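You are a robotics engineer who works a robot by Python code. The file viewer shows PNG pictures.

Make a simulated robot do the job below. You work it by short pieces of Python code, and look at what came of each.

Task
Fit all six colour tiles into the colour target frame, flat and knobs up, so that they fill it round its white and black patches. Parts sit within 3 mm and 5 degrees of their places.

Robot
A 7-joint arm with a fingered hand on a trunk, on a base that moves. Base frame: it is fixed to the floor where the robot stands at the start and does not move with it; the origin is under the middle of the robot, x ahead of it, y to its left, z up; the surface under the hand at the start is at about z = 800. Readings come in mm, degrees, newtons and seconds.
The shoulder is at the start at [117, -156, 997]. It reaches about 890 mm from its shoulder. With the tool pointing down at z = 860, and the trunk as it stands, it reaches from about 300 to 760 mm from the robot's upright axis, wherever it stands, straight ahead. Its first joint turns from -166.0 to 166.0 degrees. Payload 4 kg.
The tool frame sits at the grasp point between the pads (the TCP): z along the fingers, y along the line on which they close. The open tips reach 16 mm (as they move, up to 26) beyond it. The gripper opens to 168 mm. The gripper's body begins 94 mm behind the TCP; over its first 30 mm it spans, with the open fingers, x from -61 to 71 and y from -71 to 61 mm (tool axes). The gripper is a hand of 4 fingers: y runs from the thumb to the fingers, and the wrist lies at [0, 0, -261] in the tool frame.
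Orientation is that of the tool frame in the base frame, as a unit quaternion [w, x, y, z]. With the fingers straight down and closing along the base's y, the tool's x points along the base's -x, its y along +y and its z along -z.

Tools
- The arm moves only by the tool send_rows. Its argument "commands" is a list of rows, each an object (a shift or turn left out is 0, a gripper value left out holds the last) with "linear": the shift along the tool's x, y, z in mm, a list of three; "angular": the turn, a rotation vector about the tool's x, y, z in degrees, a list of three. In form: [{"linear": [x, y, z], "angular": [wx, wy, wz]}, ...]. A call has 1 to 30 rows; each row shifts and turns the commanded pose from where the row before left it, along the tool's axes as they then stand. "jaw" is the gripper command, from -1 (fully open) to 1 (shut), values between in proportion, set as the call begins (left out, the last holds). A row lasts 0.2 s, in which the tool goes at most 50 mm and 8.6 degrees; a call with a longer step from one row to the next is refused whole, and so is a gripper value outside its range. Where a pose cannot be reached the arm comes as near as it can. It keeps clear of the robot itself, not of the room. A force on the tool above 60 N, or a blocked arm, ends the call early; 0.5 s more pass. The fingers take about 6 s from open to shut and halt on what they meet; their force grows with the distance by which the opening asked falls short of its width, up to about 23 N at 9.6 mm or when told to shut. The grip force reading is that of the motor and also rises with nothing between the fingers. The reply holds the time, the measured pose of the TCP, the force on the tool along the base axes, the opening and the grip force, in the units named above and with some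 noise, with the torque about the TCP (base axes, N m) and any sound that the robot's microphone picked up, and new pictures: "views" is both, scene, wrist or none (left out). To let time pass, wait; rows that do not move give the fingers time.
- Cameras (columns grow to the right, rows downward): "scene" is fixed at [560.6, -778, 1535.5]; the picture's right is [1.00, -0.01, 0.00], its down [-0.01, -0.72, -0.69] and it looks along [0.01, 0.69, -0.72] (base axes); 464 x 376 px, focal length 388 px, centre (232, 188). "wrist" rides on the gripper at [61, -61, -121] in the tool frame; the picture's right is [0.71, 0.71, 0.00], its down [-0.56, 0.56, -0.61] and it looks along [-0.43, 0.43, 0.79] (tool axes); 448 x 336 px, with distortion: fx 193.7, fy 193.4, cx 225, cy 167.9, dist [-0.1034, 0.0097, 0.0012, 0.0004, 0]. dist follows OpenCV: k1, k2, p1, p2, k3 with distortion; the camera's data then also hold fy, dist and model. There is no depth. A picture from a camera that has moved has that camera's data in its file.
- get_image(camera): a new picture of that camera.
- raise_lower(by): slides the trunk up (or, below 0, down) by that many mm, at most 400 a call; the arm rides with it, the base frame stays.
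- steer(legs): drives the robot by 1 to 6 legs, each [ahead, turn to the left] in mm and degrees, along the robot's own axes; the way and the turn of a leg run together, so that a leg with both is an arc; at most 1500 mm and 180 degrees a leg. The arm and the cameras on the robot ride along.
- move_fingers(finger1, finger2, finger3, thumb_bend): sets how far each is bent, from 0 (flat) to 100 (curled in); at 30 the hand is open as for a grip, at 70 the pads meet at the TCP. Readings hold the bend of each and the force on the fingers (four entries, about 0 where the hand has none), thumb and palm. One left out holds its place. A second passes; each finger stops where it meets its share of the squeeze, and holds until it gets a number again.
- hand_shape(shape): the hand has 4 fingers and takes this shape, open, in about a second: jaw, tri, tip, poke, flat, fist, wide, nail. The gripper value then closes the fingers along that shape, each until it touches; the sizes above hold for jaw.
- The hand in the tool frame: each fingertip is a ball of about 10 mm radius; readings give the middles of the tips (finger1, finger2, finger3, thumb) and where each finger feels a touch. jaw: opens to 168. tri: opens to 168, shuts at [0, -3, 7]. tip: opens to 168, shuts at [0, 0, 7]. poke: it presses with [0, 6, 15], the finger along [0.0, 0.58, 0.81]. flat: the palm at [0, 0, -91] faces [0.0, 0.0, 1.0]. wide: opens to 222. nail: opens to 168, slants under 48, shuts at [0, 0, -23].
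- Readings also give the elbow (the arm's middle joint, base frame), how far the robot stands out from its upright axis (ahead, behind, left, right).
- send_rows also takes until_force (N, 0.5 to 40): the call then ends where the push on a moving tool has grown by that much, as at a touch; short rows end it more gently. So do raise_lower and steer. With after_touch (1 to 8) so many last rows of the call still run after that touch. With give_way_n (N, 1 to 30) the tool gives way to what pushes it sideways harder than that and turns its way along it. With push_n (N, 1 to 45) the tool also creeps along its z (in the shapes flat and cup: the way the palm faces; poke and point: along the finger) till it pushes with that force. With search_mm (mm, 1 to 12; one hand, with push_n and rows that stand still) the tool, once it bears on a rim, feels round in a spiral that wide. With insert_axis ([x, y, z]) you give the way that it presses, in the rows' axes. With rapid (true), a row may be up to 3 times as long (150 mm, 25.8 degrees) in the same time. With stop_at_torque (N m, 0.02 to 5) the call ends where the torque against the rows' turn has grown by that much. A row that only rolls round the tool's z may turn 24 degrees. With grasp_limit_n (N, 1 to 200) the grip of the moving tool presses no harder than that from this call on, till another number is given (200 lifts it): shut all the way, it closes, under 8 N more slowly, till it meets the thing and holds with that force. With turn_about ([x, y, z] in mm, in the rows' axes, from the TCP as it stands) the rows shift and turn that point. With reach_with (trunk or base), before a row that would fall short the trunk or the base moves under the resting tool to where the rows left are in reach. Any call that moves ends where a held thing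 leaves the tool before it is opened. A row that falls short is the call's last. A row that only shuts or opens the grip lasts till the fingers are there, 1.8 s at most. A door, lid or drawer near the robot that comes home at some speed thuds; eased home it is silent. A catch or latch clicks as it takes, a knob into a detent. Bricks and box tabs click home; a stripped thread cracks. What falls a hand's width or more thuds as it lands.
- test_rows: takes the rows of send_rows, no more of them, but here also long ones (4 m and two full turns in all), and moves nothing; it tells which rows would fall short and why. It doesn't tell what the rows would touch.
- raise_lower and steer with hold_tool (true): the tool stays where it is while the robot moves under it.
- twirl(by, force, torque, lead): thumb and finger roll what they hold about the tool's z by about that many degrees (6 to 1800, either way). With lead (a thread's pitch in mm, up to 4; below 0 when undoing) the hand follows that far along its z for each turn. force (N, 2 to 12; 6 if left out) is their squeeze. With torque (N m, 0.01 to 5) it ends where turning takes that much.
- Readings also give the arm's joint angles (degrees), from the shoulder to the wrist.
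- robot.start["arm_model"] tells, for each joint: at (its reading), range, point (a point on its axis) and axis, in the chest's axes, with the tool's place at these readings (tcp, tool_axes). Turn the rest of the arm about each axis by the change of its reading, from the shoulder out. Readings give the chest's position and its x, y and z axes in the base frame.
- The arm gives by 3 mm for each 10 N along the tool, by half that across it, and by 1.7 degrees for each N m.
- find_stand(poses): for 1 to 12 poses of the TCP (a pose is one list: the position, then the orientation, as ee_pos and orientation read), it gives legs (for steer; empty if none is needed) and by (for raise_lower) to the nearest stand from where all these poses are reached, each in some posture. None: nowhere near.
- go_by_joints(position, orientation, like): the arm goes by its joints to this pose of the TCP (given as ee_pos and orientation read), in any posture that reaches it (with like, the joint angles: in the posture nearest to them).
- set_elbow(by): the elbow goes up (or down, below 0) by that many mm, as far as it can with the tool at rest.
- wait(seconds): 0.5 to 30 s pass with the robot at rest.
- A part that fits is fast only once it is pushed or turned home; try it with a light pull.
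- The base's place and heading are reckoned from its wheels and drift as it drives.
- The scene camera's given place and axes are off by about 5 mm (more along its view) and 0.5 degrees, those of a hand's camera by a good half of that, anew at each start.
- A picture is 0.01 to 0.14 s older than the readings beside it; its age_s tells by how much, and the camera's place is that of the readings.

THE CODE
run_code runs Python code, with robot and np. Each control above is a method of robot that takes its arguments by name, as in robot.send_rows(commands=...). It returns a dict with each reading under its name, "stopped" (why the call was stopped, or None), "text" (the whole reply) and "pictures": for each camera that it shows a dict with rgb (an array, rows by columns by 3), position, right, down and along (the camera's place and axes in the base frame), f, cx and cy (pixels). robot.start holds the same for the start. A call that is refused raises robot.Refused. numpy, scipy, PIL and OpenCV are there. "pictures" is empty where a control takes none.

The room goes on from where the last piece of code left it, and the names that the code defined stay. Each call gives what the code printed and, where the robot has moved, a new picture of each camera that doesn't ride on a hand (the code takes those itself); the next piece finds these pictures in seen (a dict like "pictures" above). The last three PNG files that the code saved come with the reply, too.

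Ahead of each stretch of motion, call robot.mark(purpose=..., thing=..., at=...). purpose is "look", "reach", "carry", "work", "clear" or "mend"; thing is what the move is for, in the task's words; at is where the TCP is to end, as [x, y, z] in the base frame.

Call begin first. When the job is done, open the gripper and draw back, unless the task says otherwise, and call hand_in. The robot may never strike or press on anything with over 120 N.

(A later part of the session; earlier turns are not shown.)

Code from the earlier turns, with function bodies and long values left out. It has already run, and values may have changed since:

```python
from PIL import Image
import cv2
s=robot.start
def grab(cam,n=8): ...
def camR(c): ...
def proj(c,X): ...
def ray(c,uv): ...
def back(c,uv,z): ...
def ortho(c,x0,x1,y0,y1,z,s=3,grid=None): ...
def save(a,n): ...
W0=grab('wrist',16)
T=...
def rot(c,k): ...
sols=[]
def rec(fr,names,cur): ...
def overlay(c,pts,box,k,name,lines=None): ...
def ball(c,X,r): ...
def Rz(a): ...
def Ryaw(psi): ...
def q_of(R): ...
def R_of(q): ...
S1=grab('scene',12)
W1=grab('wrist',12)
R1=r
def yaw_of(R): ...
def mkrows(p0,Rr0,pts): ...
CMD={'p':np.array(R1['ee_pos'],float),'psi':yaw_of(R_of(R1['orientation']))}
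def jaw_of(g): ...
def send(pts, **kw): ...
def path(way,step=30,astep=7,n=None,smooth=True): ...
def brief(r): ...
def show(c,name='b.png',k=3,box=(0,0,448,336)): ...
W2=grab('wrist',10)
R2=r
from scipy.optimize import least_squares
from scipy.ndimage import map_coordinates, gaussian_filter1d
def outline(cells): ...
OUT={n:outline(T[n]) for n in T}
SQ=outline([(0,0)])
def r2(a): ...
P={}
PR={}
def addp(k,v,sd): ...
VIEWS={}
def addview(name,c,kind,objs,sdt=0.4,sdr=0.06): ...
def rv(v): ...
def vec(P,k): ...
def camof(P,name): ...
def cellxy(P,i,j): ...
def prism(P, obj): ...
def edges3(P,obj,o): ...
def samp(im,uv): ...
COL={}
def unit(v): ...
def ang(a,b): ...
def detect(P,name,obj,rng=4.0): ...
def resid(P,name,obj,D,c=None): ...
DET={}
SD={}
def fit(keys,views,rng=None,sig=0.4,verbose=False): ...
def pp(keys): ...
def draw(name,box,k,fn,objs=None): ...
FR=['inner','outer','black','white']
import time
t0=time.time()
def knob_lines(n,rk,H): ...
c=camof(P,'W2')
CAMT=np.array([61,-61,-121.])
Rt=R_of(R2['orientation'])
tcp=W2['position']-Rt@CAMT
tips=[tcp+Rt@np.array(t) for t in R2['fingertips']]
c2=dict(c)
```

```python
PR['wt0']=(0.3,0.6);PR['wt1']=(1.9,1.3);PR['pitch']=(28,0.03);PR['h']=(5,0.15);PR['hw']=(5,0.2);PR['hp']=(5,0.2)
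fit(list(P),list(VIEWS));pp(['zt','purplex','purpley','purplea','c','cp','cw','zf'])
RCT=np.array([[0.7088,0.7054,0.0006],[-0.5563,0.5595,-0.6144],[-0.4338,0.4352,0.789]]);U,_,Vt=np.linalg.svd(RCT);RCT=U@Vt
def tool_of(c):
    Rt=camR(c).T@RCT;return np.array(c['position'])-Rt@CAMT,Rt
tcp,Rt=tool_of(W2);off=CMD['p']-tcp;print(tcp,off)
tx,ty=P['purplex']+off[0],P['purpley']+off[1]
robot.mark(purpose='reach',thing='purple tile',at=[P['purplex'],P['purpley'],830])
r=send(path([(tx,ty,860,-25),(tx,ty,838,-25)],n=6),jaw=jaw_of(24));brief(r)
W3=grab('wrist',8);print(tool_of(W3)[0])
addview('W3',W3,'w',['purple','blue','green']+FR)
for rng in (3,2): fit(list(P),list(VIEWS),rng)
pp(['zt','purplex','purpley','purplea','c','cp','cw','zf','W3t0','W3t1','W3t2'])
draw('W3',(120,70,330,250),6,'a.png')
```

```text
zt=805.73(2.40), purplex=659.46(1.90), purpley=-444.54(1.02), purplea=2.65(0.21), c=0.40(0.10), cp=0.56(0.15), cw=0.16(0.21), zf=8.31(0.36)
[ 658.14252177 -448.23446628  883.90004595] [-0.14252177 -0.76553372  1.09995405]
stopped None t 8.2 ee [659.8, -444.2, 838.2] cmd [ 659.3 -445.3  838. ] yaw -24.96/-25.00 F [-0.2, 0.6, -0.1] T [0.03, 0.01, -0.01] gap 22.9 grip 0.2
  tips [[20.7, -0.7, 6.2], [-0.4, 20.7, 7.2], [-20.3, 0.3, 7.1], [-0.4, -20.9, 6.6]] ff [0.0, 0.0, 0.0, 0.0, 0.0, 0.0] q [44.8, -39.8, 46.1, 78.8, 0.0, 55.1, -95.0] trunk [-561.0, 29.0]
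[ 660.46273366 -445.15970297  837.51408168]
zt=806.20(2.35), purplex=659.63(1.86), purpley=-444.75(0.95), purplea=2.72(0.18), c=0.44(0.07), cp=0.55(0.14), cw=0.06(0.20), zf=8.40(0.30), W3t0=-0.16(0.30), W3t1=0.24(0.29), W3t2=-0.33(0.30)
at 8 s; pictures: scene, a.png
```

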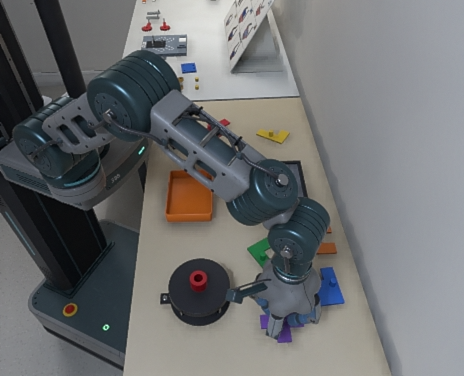

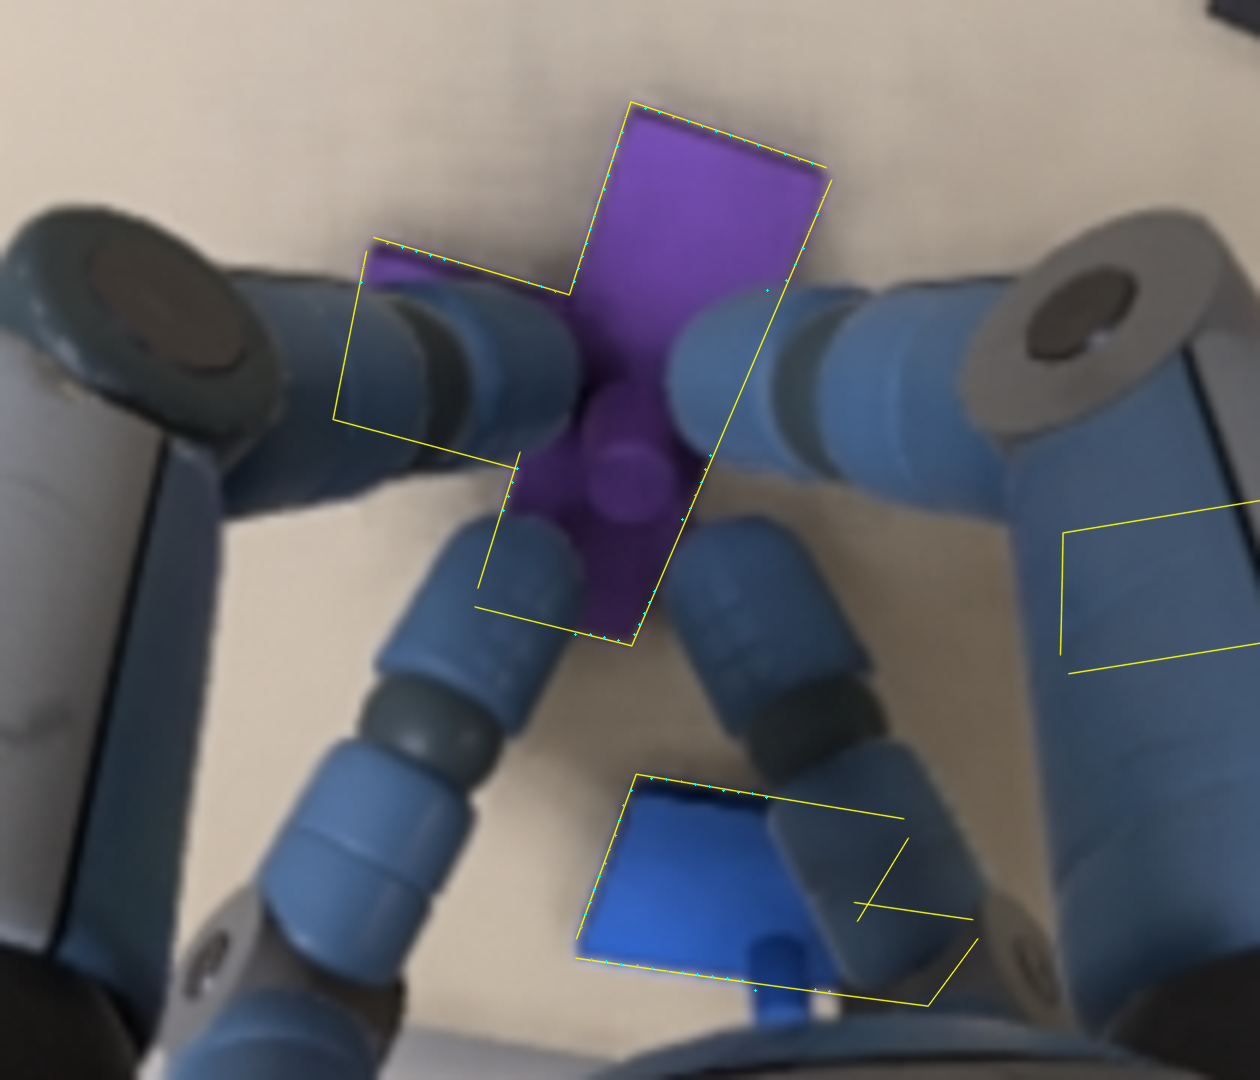

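```python
rows=[{'linear':[0,0,1.5]} for _ in range(10)]+[{'linear':[0,0,-2.0]}]
r=robot.send_rows(commands=rows,until_force=2.0,after_touch=1)
print(r['text'])
W4=grab('wrist',8);print(tool_of(W4)[0])
addview('W4',W4,'w',['purple','blue','green']+FR,sdt=0.6)
for rng in (3,2): fit(list(P),list(VIEWS),rng)
pp(['zt','purplex','purpley','purplea','c','cp','cw','zf','W4t0','W4t1','W4t2'])
draw('W4',(120,70,330,250),6,'a.png')
```

```text
t: 10.9
ee_pos: [659.9, -444.7, 824.0]
orientation: [0.001, 0.216, 0.976, 0.0]
ft_force: [0.3, 0.2, 1.4]
torque: [-0.01, 0.0, 0.01]
finger_gap: 22.9
grip_force: 0.1
shape: jaw
bend: [65.0, 64.0, 65.0, 65.0]
finger forces: [0.0, 0.1, 0.0, 0.1, 0.7, 0.0]
fingertips: [[20.7, -0.7, 6.2], [-0.4, 20.7, 7.2], [-20.3, 0.3, 7.1], [-0.4, -20.9, 6.6]]
touch: [-, -, -, [-3.7, -21.5, 18.1]]
joint angles: [44.8, -39.8, 47.5, 79.2, 0.1, 53.3, -95.0]
elbow: [441.3, -320.3, 1224.9]
joints allow a turn about the tool's z of: [280.0, -80.0]
trunk travel left (down, up): [-561.0, 29.0]
robot x, y, heading: [140.3, -31.3, -24.6]
stands out: [716.0, 255.0, 267.0, 267.0]
chest position: [140.5, -29.7, 1076.5]
chest axes: [[0.9077, -0.4197, 0.0], [0.4197, 0.9077, 0.0], [0.0, 0.0, 1.0]]
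stopped in row 11: the force on the tool changed by as much as was asked; the commanded pose now lies on the row's line, as far along as the tool got
[ 661.67676469 -444.9288814   824.29995291]
zt=806.31(2.34), purplex=660.05(1.85), purpley=-444.78(0.94), purplea=2.72(0.16), c=0.44(0.06), cp=0.55(0.13), cw=0.12(0.19), zf=8.37(0.26), W4t0=-1.40(0.29), W4t1=0.03(0.27), W4t2=-0.32(0.30)
at 11 s; pictures: scene, a.png
```

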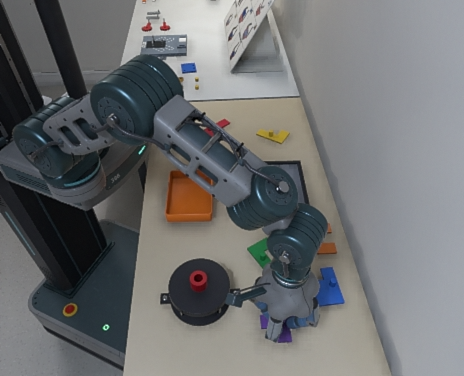

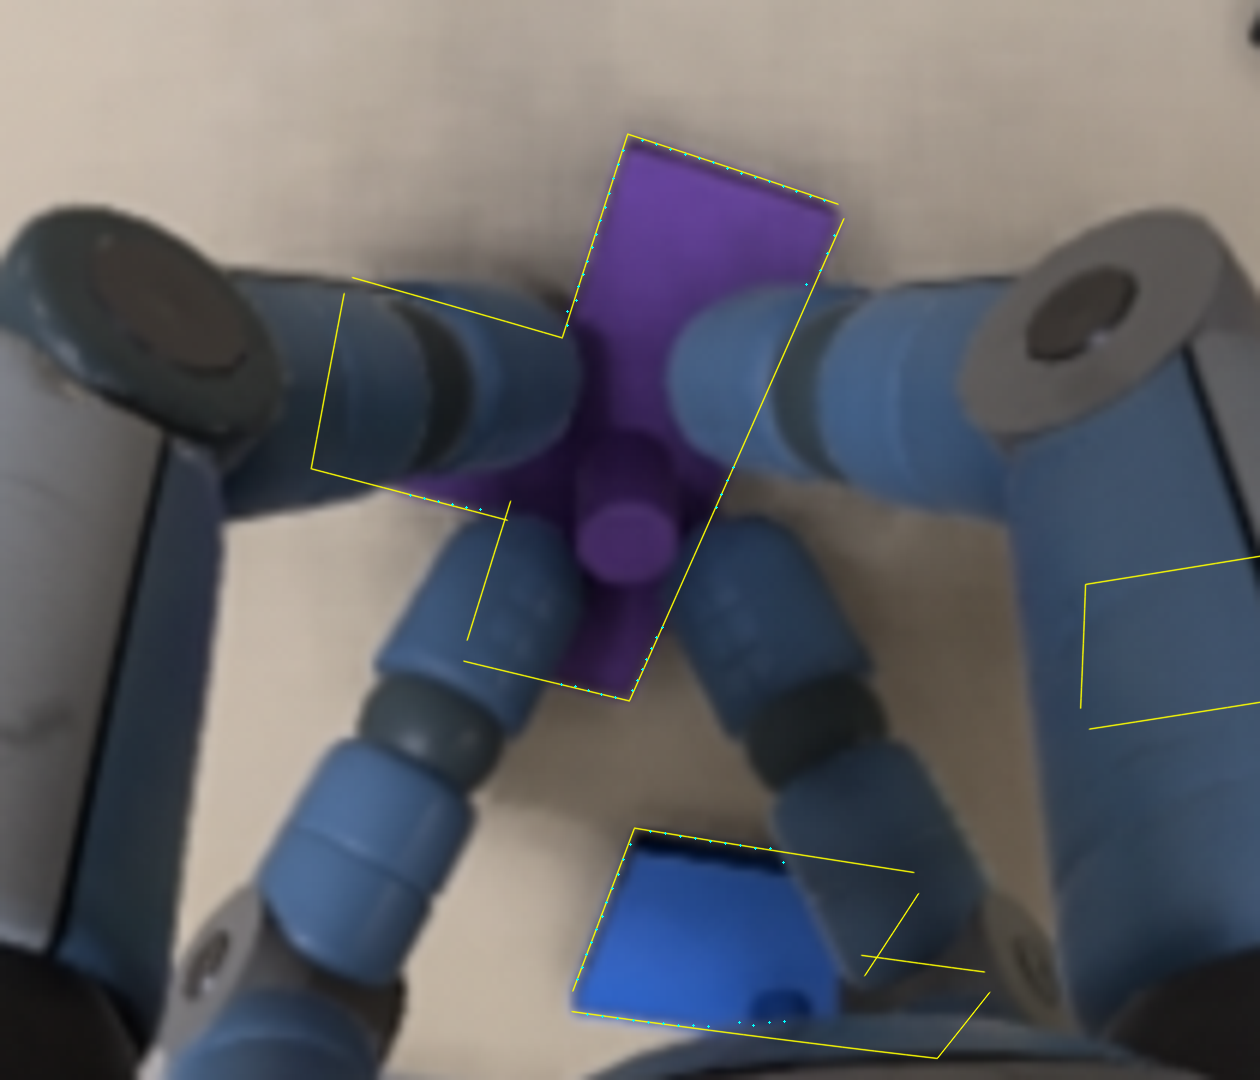

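```python
PR['zt']=(802.5,0.7)
for v in VIEWS:
    for i in range(3):
        if v+'t%d'%i in PR: PR[v+'t%d'%i]=(0,0.6)
fit(list(P),list(VIEWS))
pp(['zt','purplex','purpley','purplea','wt0','wt1','wt2','wr0','wr1','wr2'])
def tcp_of(v): return tool_of(VIEWS[v]['c'])[0]+vec(P,v+'t')
for v in ['W2','W3','W4']: print(v,tcp_of(v))
c=camof(P,'W4');c['rgb']=255*(c['rgb']/255)**0.6
Rt=tool_of(W4)[1]
tips=[tcp_of('W4')+Rt@np.array(t) for t in [[21,0,7],[0,21,7],[-21,0,7],[0,-21,7]]]
overlay(c,tips,(175,100,275,200),11,'a.png',[ball(c,t,10) for t in tips]+knob_lines('purple',6,18))
```

```text
zt=802.81(0.67), purplex=662.00(1.52), purpley=-444.30(0.90), purplea=2.68(0.18), wt0=0.26(0.60), wt1=1.10(1.19), wt2=3.72(1.28), wr0=0.22(0.06), wr1=-0.19(0.10), wr2=0.51(0.14)
W2 [ 658.93902119 -448.7881964   884.30350693]
W3 [ 660.90056299 -445.01862011  837.1987906 ]
W4 [ 660.51705634 -444.97187759  823.9164862 ]
at 11 s; pictures: a.png
```

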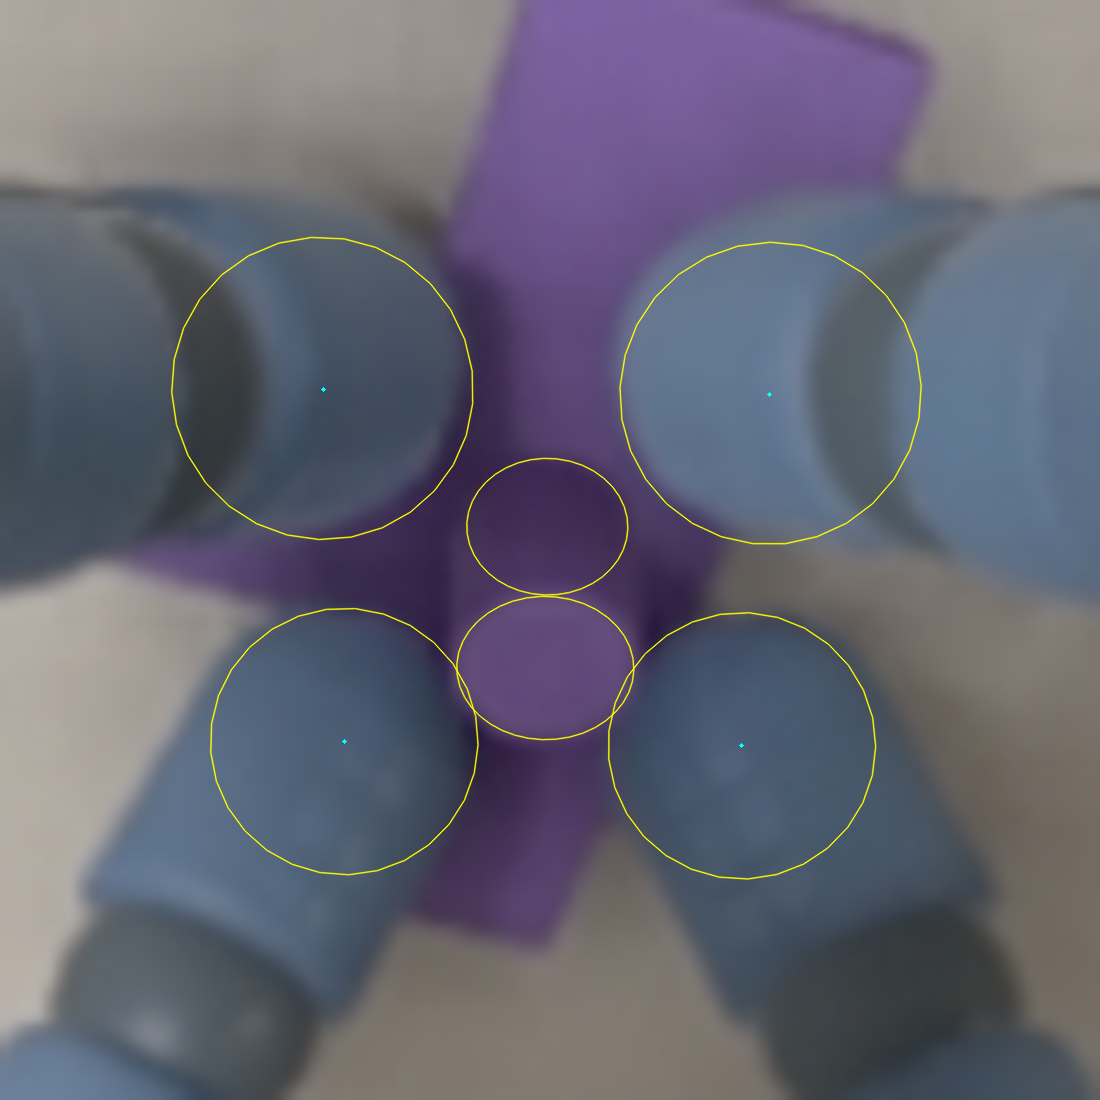

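```python
CMD['p'][2]=824.0
p=CMD['p']+[2.0,0.8,2.0]
r=send([(*p,-25)]);brief(r)
r=send([(*p,-25)],jaw=1,grasp_limit_n=15);print(r['text'])
W5=grab('wrist',8);print(tool_of(W5)[0])
c=dict(W5);c['rgb']=255*(c['rgb']/255)**0.7;show(c,'a.png',6,(120,70,330,250))
```

```text
stopped None t 11.5 ee [662.3, -443.4, 827.1] cmd [ 661.3 -444.5  826. ] yaw -24.96/-25.00 F [0.1, -0.7, 0.3] T [0.02, -0.02, 0.0] gap 25.1 grip 0.0
  tips [[20.7, -0.7, 6.2], [-0.4, 20.7, 7.2], [-20.3, 0.3, 7.1], [-0.1, -21.5, 6.3]] ff [0.0, 0.0, 0.0, 0.0, 0.1, 0.0] q [44.5, -39.6, 47.4, 78.9, 0.0, 53.6, -94.9] trunk [-561.0, 29.0]
t: 12.9
ee_pos: [662.2, -443.4, 826.9]
orientation: [0.001, 0.216, 0.976, 0.0]
ft_force: [0.0, 0.1, -0.6]
mean force: [-0.2, 0.0, 0.04]
torque: [0.01, 0.01, -0.02]
finger_gap: 6.9
grip_force: 14.9
shape: jaw
bend: [69.0, 68.0, 68.0, 69.0]
finger forces: [13.7, 15.0, 13.8, 0.0, 15.3, 0.0]
fingertips: [[12.9, -0.1, 6.3], [-0.1, 12.8, 6.4], [-12.0, -0.2, 6.0], [-0.1, -12.1, 6.8]]
touch: [[6.3, 0.4, 6.6], [0.0, 6.8, 7.3], [-7.2, 0.1, 5.5], [0.5, -5.5, 7.1]]
joint angles: [44.5, -39.7, 47.5, 78.9, 0.0, 53.6, -94.9]
elbow: [441.0, -318.0, 1229.2]
joints allow a turn about the tool's z of: [280.0, -80.0]
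trunk travel left (down, up): [-561.0, 29.0]
robot x, y, heading: [140.3, -31.3, -24.6]
stands out: [711.0, 255.0, 267.0, 267.0]
chest position: [140.6, -29.8, 1076.5]
chest axes: [[0.9077, -0.4197, -0.0001], [0.4197, 0.9077, 0.0], [0.0001, -0.0001, 1.0]]
[ 661.96667223 -443.73131175  826.65004889]
at 13 s; pictures: scene, a.png
```

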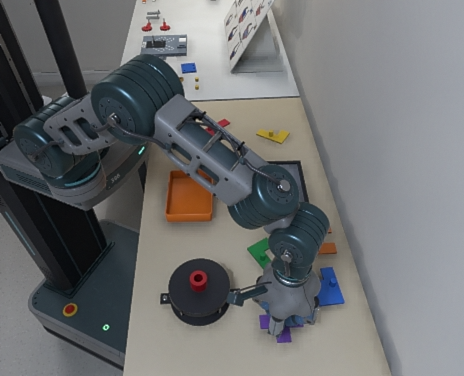

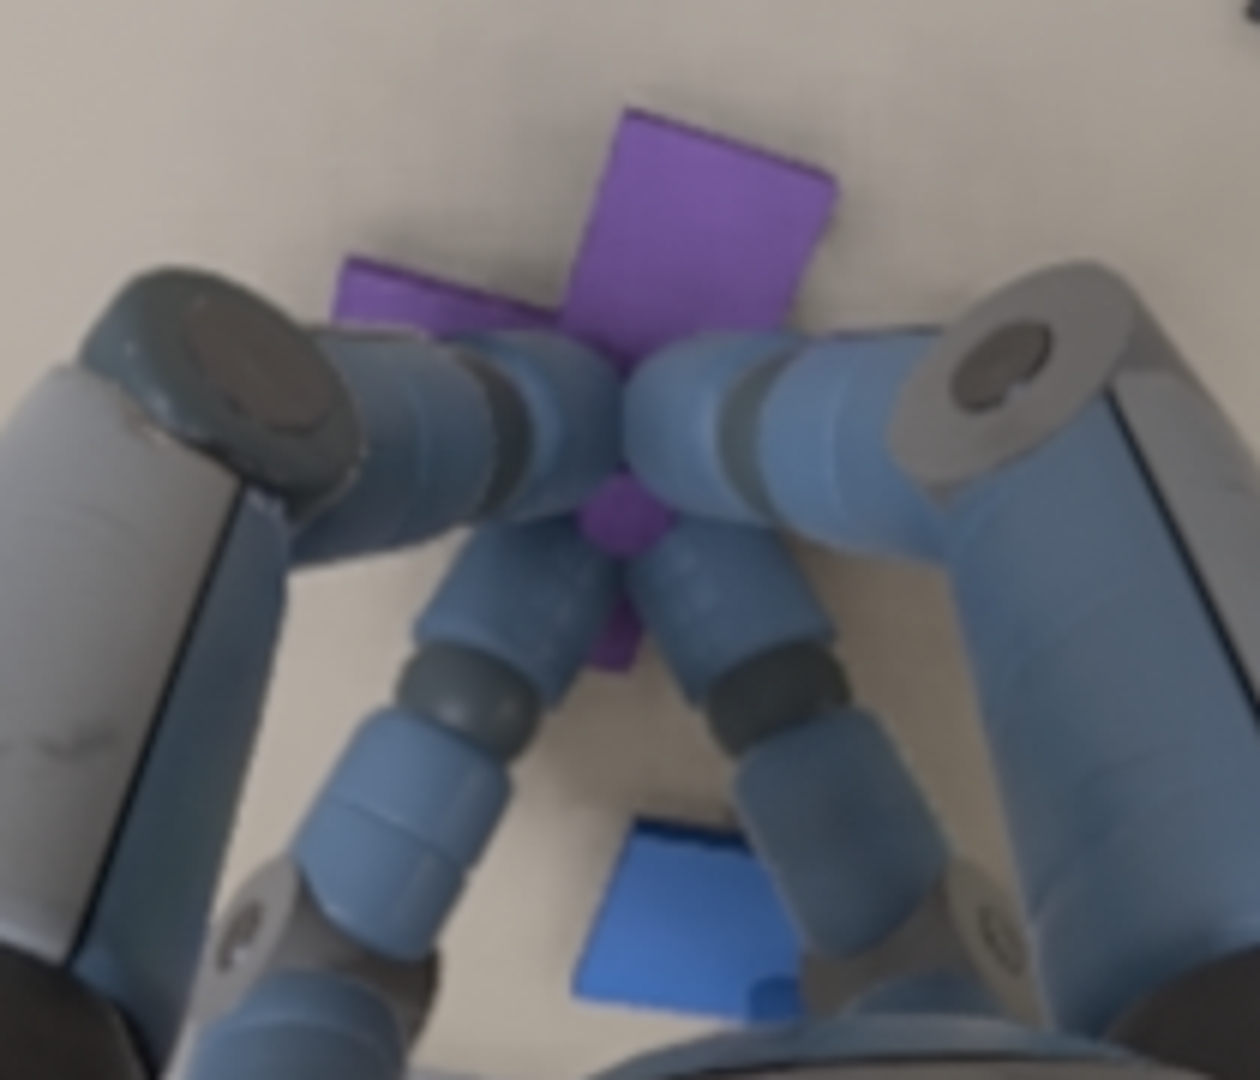

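```python
def addobj(ob,x,y,a,sd=5,sda=5): addp(ob+'x',x,sd);addp(ob+'y',y,sd);addp(ob+'a',a,sda)
def yaw_view(v):
    c=VIEWS[v]['c'];R=rv(vec(P,v+'r'))@VIEWS[v]['R'];return yaw_of(R.T@RCT)
def vk(v): return [v+a+str(i) for a in 'tr' for i in range(3)]
def wrap(a): return (a+180)%360-180
SOL=sols[0]
def target(n):
    i,j,k=SOL[n];return np.r_[cellxy(P,i,j),P['fa']+90*k]
addobj('purple_g',P['purplex'],P['purpley'],P['purplea'])
addview('W5',W5,'w',['purple_g','blue','green']+FR,sdt=0.6)
for rng in (3,2): fit(vk('W5')+['purple_gx','purple_gy','purple_ga'],['W5'],rng,verbose=True)
pp(['purple_gx','purple_gy','purple_ga','purplex','purpley','purplea']);print(tcp_of('W5'),yaw_view('W5'))
tg=target('purple');print(tg)
d=tg-[P['purple_gx'],P['purple_gy'],P['purple_ga']]
x,y,psi=CMD['p'][0]+d[0],CMD['p'][1]+d[1],CMD['psi']+wrap(d[2])
robot.mark(purpose='carry',thing='purple tile',at=[tg[0],tg[1],835])
p=CMD['p']
r=send(path([(p[0],p[1],875,CMD['psi']),(x,y,875,psi),(x,y,848,psi)],step=25));brief(r)
W6=grab('wrist',10);print(tool_of(W6)[0])
c=dict(W6);c['rgb']=255*(c['rgb']/255)**0.7;show(c,'a.png')
```

```text
W5 [('purple_g', 59, 0.17), ('blue', 32, 0.09), ('green', 76, 0.08), ('inner', 53, 0.04), ('outer', 22, 0.06), ('black', 11, 0.06)]
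W5 [('purple_g', 60, 0.15), ('blue', 32, 0.11), ('green', 74, 0.08), ('inner', 53, 0.05), ('outer', 22, 0.08), ('black', 11, 0.05)]
purple_gx=661.09(0.15), purple_gy=-444.61(0.16), purple_ga=2.86(0.15), purplex=662.00(1.52), purpley=-444.30(0.90), purplea=2.68(0.18)
[ 662.47860217 -443.93181406  825.59023078] -24.967561924498327
[ 674.80062427 -138.27185253    1.13758599]
stopped stopped in row 16: the held thing left the tool; the commanded pose is now the measured one t 16.4 ee [675.3, -140.0, 862.1] cmd [ 675.  -138.2  848. ] yaw -26.46/-26.72 F [-0.3, 0.3, -1.1] T [-0.03, 0.01, 0.02] gap 0.0 grip 3.0
  tips [[11.9, -0.1, 8.3], [0.3, 11.8, 8.4], [-12.0, 0.2, 7.9], [-0.3, -10.6, 8.3]] ff [0.1, 0.0, 0.0, 0.0, 0.0, 0.1] q [31.5, -64.3, 28.5, 103.9, 0.0, 47.8, -55.6] trunk [-560.0, 30.0]
[ 675.28846364 -140.8577975   862.97551745]
at 16 s; pictures: scene, a.png
```

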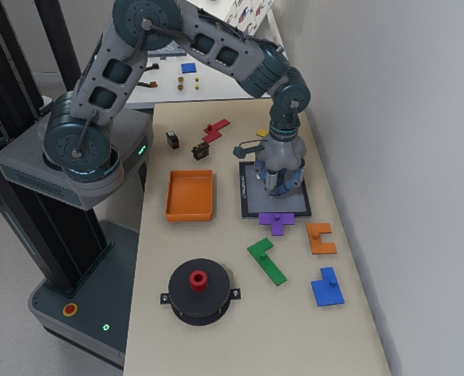

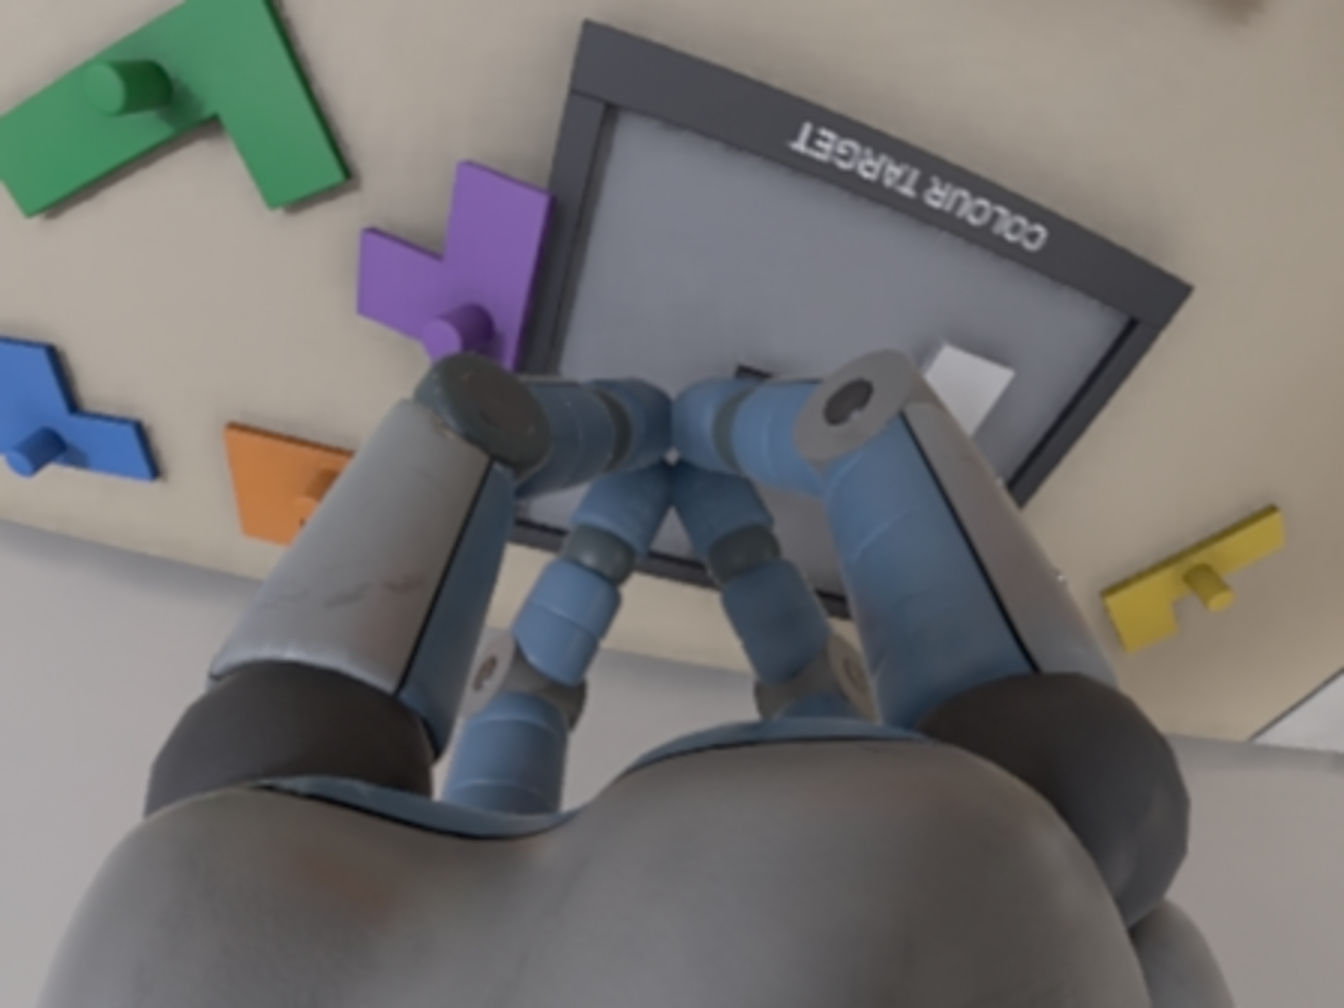

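```python
print(r['text']);R6=r
S6=grab('scene',10)
addobj('purple_d',672,-210,2,15,10);addp('purple_dz',803,5);addp('purple_dtx',0,10);addp('purple_dty',0,20)
addview('W6',W6,'w',['purple_d','blue','green','orange','yellow']+FR,sdt=0.6)
addview('S6',S6,'s',['purple_d','blue','green','orange'])
c=camof(P,'W6')
print(back(c,np.array([[462,168],[551,202],[363,234],[358,312],[443,260]])/3-0.33,808))
print(back(camof(P,'S6'),np.array([[258.5,212.5],[294.5,212.5],[272,235],[283.5,235]]),808))
show(S6,'b.png',10,(225,170,345,270))
c=dict(W6);c['rgb']=255*(c['rgb']/255)**0.7;show(c,'a.png',9,(100,20,230,150))
```

```text
t: 16.4
ee_pos: [675.3, -140.0, 862.1]
orientation: [-0.003, 0.229, 0.974, -0.001]
ft_force: [-0.3, 0.3, -1.1]
torque: [-0.03, 0.01, 0.02]
finger_gap: 0.0
grip_force: 3.0
shape: jaw
bend: [69.0, 68.0, 68.0, 70.0]
finger forces: [0.1, 0.0, 0.0, 0.0, 0.0, 0.1]
fingertips: [[11.9, -0.1, 8.3], [0.3, 11.8, 8.4], [-12.0, 0.2, 7.9], [-0.3, -10.6, 8.3]]
joint angles: [31.5, -64.3, 28.5, 103.9, 0.0, 47.8, -55.6]
elbow: [443.7, -171.2, 1289.7]
joints allow a turn about the tool's z of: [230.0, -110.0]
trunk travel left (down, up): [-560.0, 30.0]
robot x, y, heading: [140.3, -31.3, -24.6]
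stands out: [593.0, 255.0, 267.0, 267.0]
chest position: [140.8, -29.7, 1076.1]
chest axes: [[0.9077, -0.4196, -0.0002], [0.4196, 0.9077, 0.0], [0.0002, -0.0001, 1.0]]
heard: thud
stopped in row 16: the held thing left the tool; the commanded pose is now the measured one
[[ 634.26918401 -215.94706989  808.        ]
 [ 635.69465231 -190.56157285  808.        ]
 [ 660.30896425 -241.85590256  808.        ]
 [ 685.21475932 -242.30422905  808.        ]
 [ 661.04792219 -217.75650041  808.        ]]
[[ 631.37568883 -175.92187325  808.        ]
 [ 718.14770492 -176.46360958  808.        ]
 [ 658.90263669 -242.60782194  808.        ]
 [ 685.28094502 -242.76968131  808.        ]]
at 16 s; pictures: b.png, a.png
```

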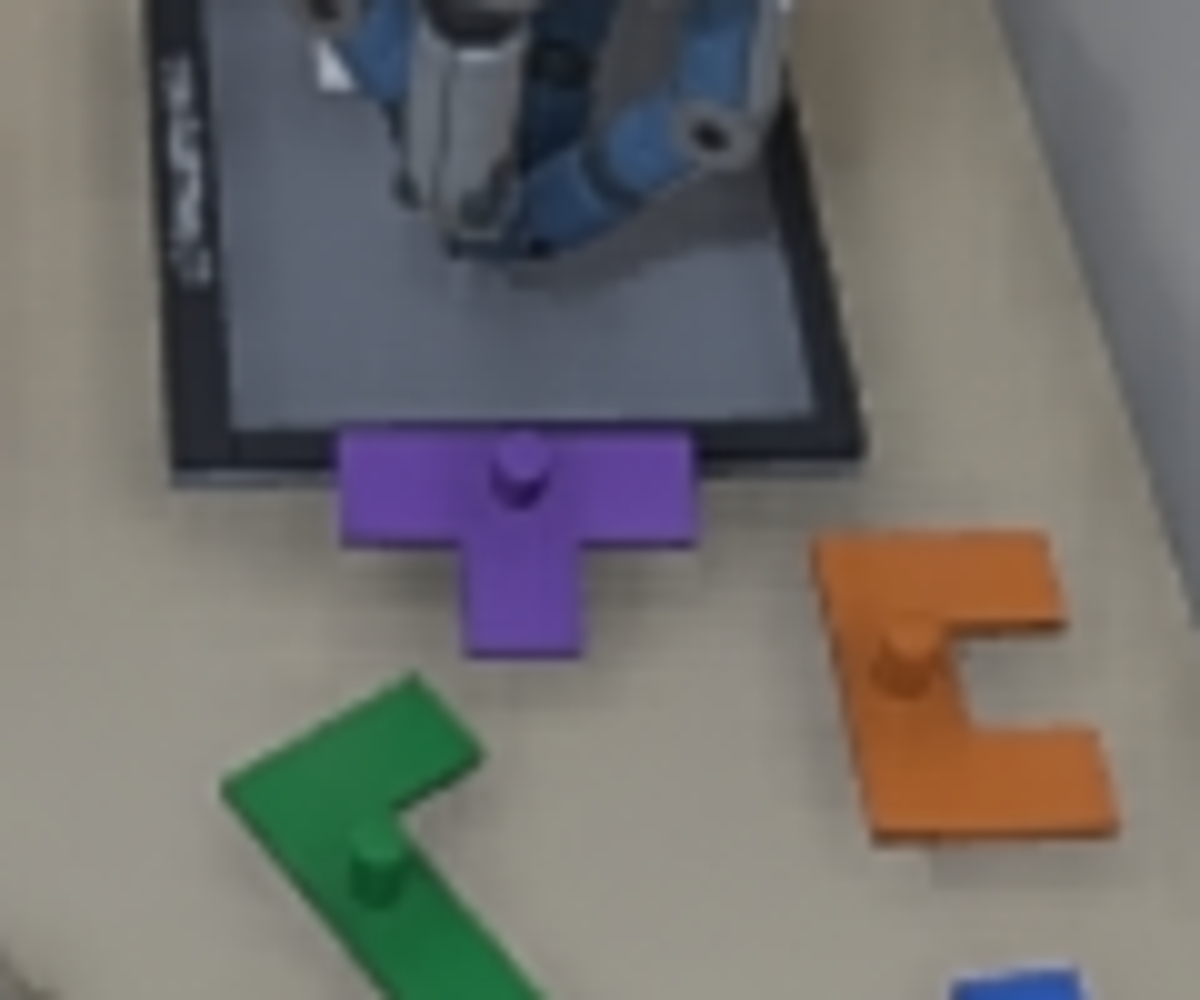

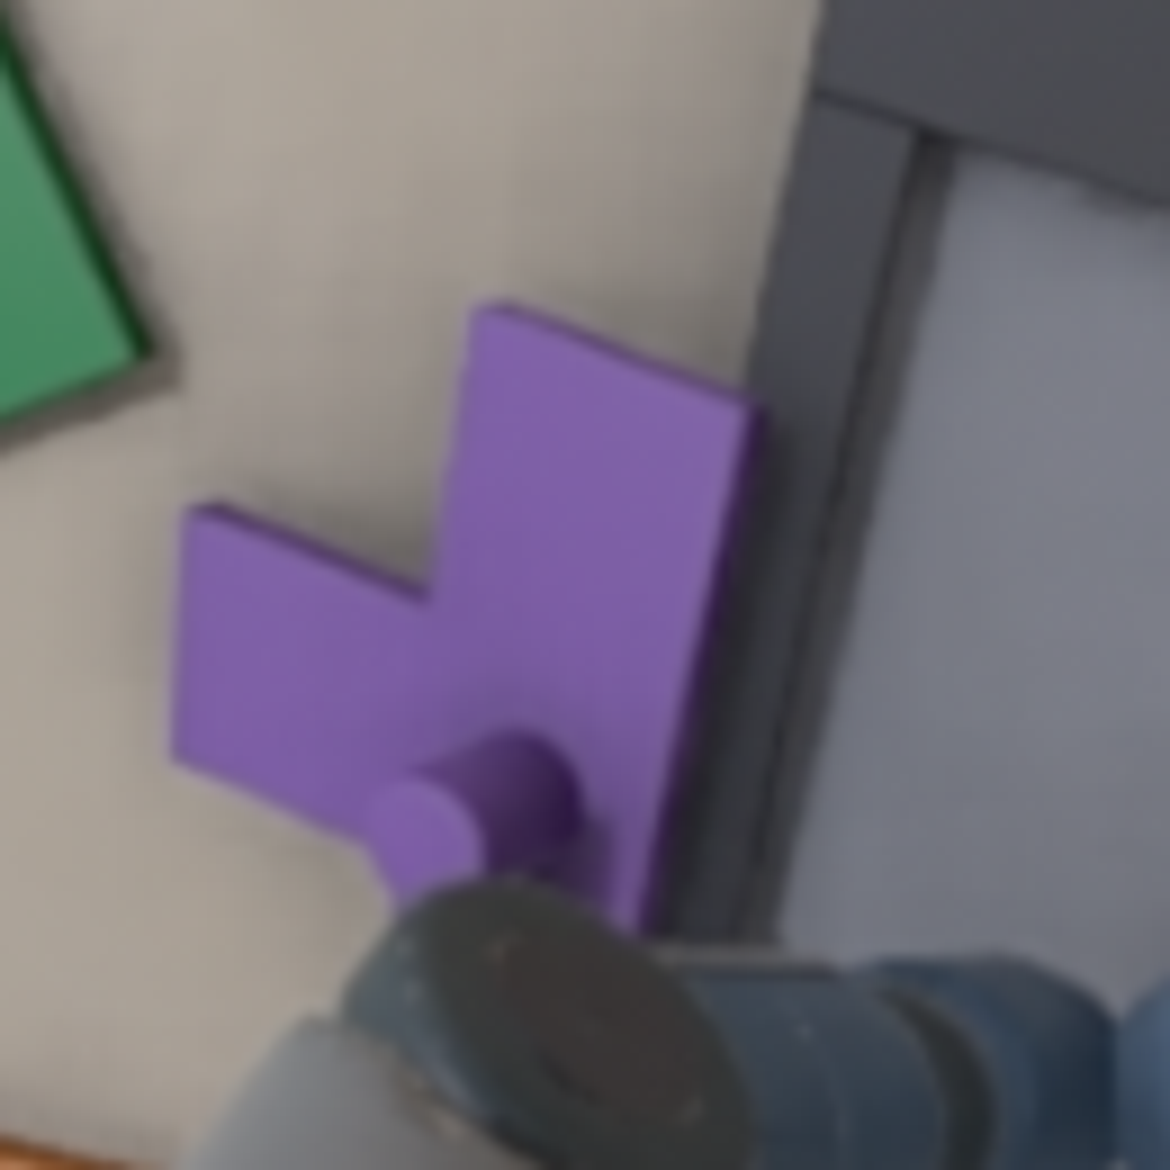

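```python
def tilepose(P,obj):
    R=Rz(P[obj+'a'])
    if obj+'tx' in P: R=rv([P[obj+'tx'],P[obj+'ty'],0])@R
    zb=P[obj+'z'] if obj+'z' in P else P['zt']+(P['zf'] if '_in' in obj else 0)
    return np.array([P[obj+'x'],P[obj+'y'],zb]),R
_e3=edges3
def Rz(a):
    a=np.radians(a);c_,s_=np.cos(a),np.sin(a);return np.array([[c_,-s_,0],[s_,c_,0],[0,0,1.]])
def edges3(P,obj,o):
    base=obj.split('_')[0]
    if base not in T: return _e3(P,obj,o)
    V,O=OUT[base];A=V*P['pitch']-O*P['c'];B=np.roll(A,-1,0);d=B-A;n=unit(np.c_[d[:,1],-d[:,0]])
    p,R=tilepose(P,obj);ol=R.T@(o-p);vis=((ol[:2]-A)*n).sum(1)>0;z=np.where(vis,0,P['h'])
    return np.c_[A,z]@R.T+p,np.c_[B,z]@R.T+p,np.c_[n,0*z]@R.T,vis
P['purple_dx']=672;P['purple_dy']=-201;P['purple_dz']=813;P['purple_dtx']=14;P['purple_da']=0;PR['purple_dz']=(813,10)
kd=['purple_d'+k for k in('x','y','z','a','tx','ty')]
for i in range(3): PR['W6r%d'%i]=(0,0.1)
for rng in (4,3,2): fit(vk('W6')+kd,['W6','S6'],rng,verbose=rng==2)
pp(vk('W6')+kd)
fit(list(P),list(VIEWS));pp(kd+['fx','fy','fa','zt','zf','hw','hp','c','cp','cw','wl','wb','bw','bf'])
draw('W6',(90,0,420,230),4,'a.png')
```

```text
W6 [('purple_d', 59, 0.11), ('blue', 40, 0.22), ('green', 65, 0.2), ('orange', 40, 0.13), ('yellow', 60, 0.14), ('inner', 141, 0.25), ('outer', 170, 0.14), ('black', 11, 0.29), ('white', 32, 0.22)]
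S6 [('purple_d', 40, 0.68), ('blue', 48, 0.06), ('green', 54, 0.12), ('orange', 49, 0.08)]
W6t0=-1.23(0.12), W6t1=0.08(0.10), W6t2=-0.98(0.08), W6r0=-0.02(0.04), W6r1=0.00(0.02), W6r2=0.01(0.01), purple_dx=670.60(0.12), purple_dy=-200.95(0.17), purple_dz=816.57(0.40), purple_da=-0.99(0.19), purple_dtx=17.34(0.57), purple_dty=-0.28(0.58)
purple_dx=671.11(1.48), purple_dy=-201.40(0.85), purple_dz=816.52(0.78), purple_da=-1.13(0.22), purple_dtx=17.26(0.57), purple_dty=-0.31(0.58), fx=674.96(1.54), fy=-95.43(0.87), fa=1.05(0.11), zt=802.81(0.67), zf=7.28(0.18), hw=5.06(0.11), hp=4.86(0.12), c=0.43(0.05), cp=0.40(0.08), cw=0.15(0.11), wl=16.53(0.07), wb=11.23(0.16), bw=-0.10(0.04), bf=-0.08(0.03)
at 16 s; pictures: a.png
```

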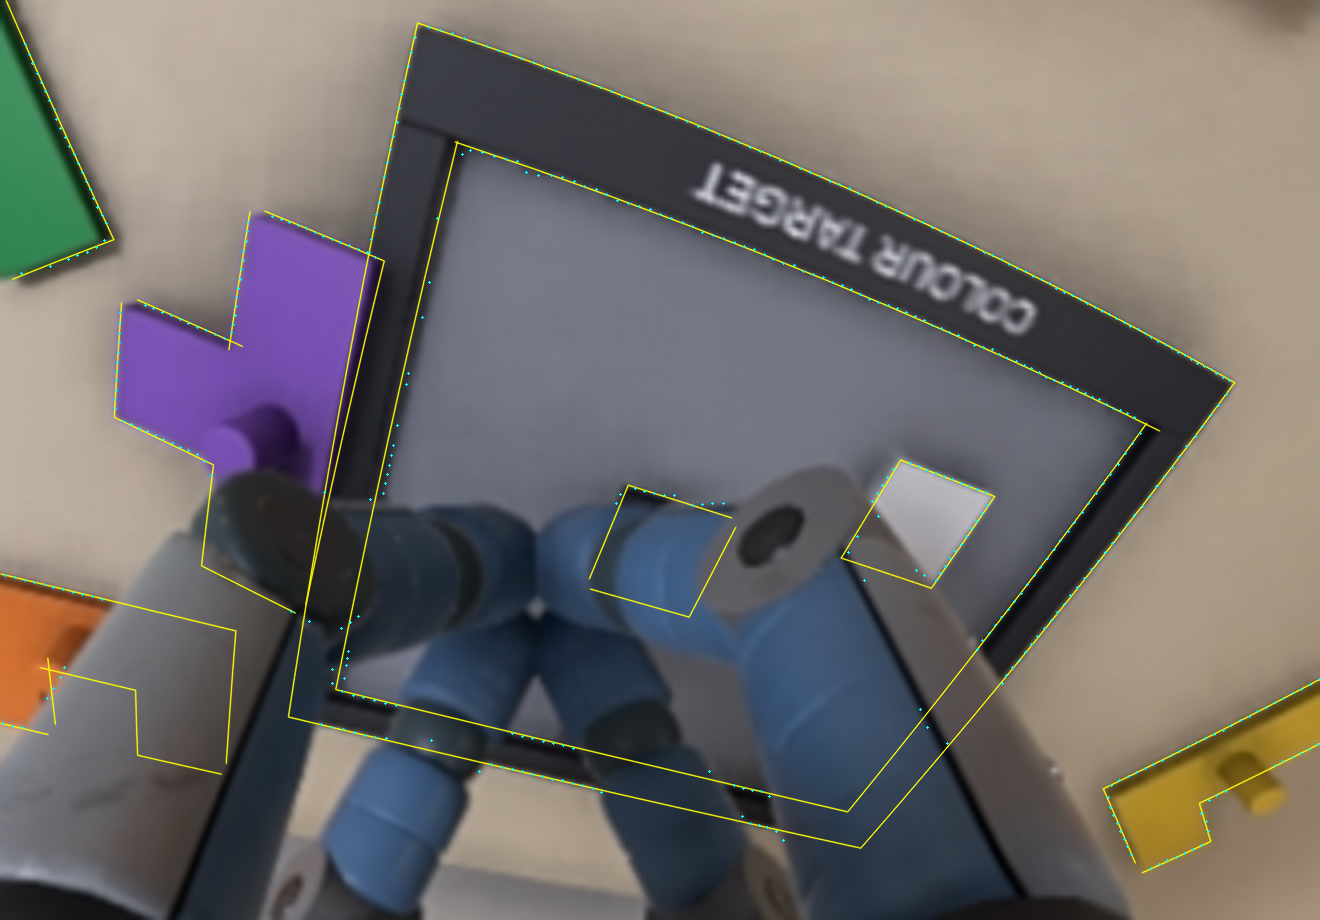

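```python
def toolcam():
    c=dict(W6);c['position']=CAMT+RCT.T@vec(P,'wt');c['right'],c['down'],c['along']=rv(vec(P,'wr'))@RCT;return c
tc=toolcam()
for uv in [(163.3,135),(160.8,130),(148.3,120.8),(403/3,342/3),(275/3,283/3)]:
    d=ray(tc,uv)[0];o=tc['position'];print((o+d*(12-o[0])/d[0]).round(1))
UU,VV=np.meshgrid(np.arange(448),np.arange(336));RAYS=unit(ray(tc,np.c_[UU.ravel(),VV.ravel()]))
MASKS={}
def handmask(r):
    r=round(r)
    if r in MASKS: return MASKS[r]
    o=tc['position'];m=np.zeros(len(RAYS),bool)
    kn=np.array([np.interp(r,[12,21,29,93],[45,57,64,105]),np.interp(r,[12,21,29,93],[-31,-30,-31,-45])])
    for dr in [(1,0),(0,1),(-1,0),(0,-1)]:
        f=lambda q:np.array([dr[0]*q[0],dr[1]*q[0],q[1]])
        for a,b,ra,rb in [((r+0.5,7),kn,11.5,14),(kn,(46,-100),15,16)]:
            for t in np.linspace(0,1,14):
                X=f(np.array(a)*(1-t)+np.array(b)*t)-o;D=np.linalg.norm(X);rr=ra*(1-t)+rb*t
                m|=RAYS@(X/D)>np.sqrt(1-(rr/D)**2)
    m=m.reshape(336,448).astype(np.uint8)
    cv2.fillPoly(m,[(np.array([(30,1008),(140,820),(140,740),(200,660),(440,700),(450,780),(560,805),(630,750),(760,710),(910,710),(980,660),(1140,660),(1195,760),(1195,900),(1260,1008)])/3).astype(np.int32)],1)
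    MASKS[r]=m.astype(bool);return MASKS[r]
for v,rr in dict(W0=93,W1=93,W2=29,W3=21,W4=21,W5=14,W6=12).items(): VIEWS[v]['mask']=handmask(rr)
ims=[]
for v in ['W0','W2','W4','W6']:
    im=np.ascontiguousarray(cv2.resize(np.clip(VIEWS[v]['c']['rgb']*1.3,0,255).astype(np.uint8),None,fx=1.5,fy=1.5))
    cs,_=cv2.findContours(cv2.resize(VIEWS[v]['mask'].astype(np.uint8),None,fx=1.5,fy=1.5),cv2.RETR_LIST,cv2.CHAIN_APPROX_NONE);cv2.drawContours(im,cs,-1,(255,255,0),1);ims.append(im)
save(np.vstack([np.hstack(ims[:2]),np.hstack(ims[2:])]),'a.png')
for rng in (2,1.5): fit(list(P),list(VIEWS),rng,verbose=rng<2)
pp(kd+['fx','fy','fa','zt','zf','hw','hp','c','cp','cw','wl','wb','wr','wt','bw','bf','wr0','wr1','wr2','wt0','wt1','wt2'])
draw('S6',(225,170,345,270),10,'b.png')
```

```text
[ 12.  -49.  -45.2]
[ 12.  -51.  -43.2]
[ 12.  -57.4 -43.5]
[ 12.  -63.2 -45.9]
[ 12.  -78.2 -52.7]
S1 [('red', 32, 0.12), ('yellow', 29, 0.1), ('green', 54, 0.14), ('orange', 49, 0.08), ('blue', 48, 0.07), ('purple', 51, 0.11), ('inner', 76, 0.15), ('outer', 46, 0.13), ('black', 14, 0.15), ('white', 12, 0.15)]
W0 [('red', 23, 0.11), ('yellow', 20, 0.3), ('green', 43, 0.19), ('orange', 23, 0.13), ('inner', 67, 0.16), ('outer', 39, 0.07), ('black', 10, 0.15), ('white', 10, 0.12)]
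W1 [('purple', 28, 0.1), ('blue', 25, 0.09), ('green', 38, 0.14), ('orange', 25, 0.15), ('inner', 48, 0.28), ('outer', 17, 0.13), ('black', 4, 0.17), ('white', 5, 0.11)]
W2 [('purple', 63, 0.11), ('blue', 24, 0.08), ('green', 18, 0.07), ('inner', 39, 0.14), ('outer', 15, 0.06), ('black', 18, 0.08), ('white', 6, 0.06)]
W3 [('purple', 38, 0.05), ('blue', 28, 0.06), ('green', 43, 0.07), ('inner', 35, 0.06), ('outer', 12, 0.1), ('black', 16, 0.09)]
W4 [('purple', 40, 0.08), ('blue', 24, 0.06), ('green', 46, 0.06), ('inner', 30, 0.1), ('outer', 11, 0.1), ('black', 11, 0.06)]
W5 [('purple_g', 50, 0.11), ('blue', 24, 0.07), ('green', 67, 0.1), ('inner', 32, 0.09), ('outer', 11, 0.07), ('black', 11, 0.02)]
W6 [('purple_d', 58, 0.1), ('blue', 43, 0.2), ('green', 75, 0.13), ('orange', 31, 0.17), ('yellow', 45, 0.11), ('inner', 127, 0.21), ('outer', 143, 0.07), ('white', 21, 0.67)]
S6 [('purple_d', 40, 0.64), ('blue', 48, 0.07), ('green', 54, 0.15), ('orange', 49, 0.08)]
purple_dx=670.81(1.48), purple_dy=-201.36(0.86), purple_dz=816.67(0.79), purple_da=-1.06(0.23), purple_dtx=16.94(0.66), purple_dty=0.06(0.68), fx=674.90(1.55), fy=-93.54(0.87), fa=1.02(0.11), zt=802.76(0.67), zf=6.03(0.18), hw=5.16(0.12), hp=5.03(0.13), c=0.44(0.06), cp=0.46(0.09), cw=0.28(0.12), wl=16.82(0.07), wb=13.41(0.12), wr=10.48(0.24), wt=9.86(0.19), bw=-0.05(0.04), bf=-0.12(0.03), wr0=0.04(0.04), wr1=-0.12(0.07), wr2=0.49(0.09), wt0=0.24(0.59), wt1=1.42(1.14), wt2=3.67(1.19)
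at 16 s; pictures: a.png, b.png
```

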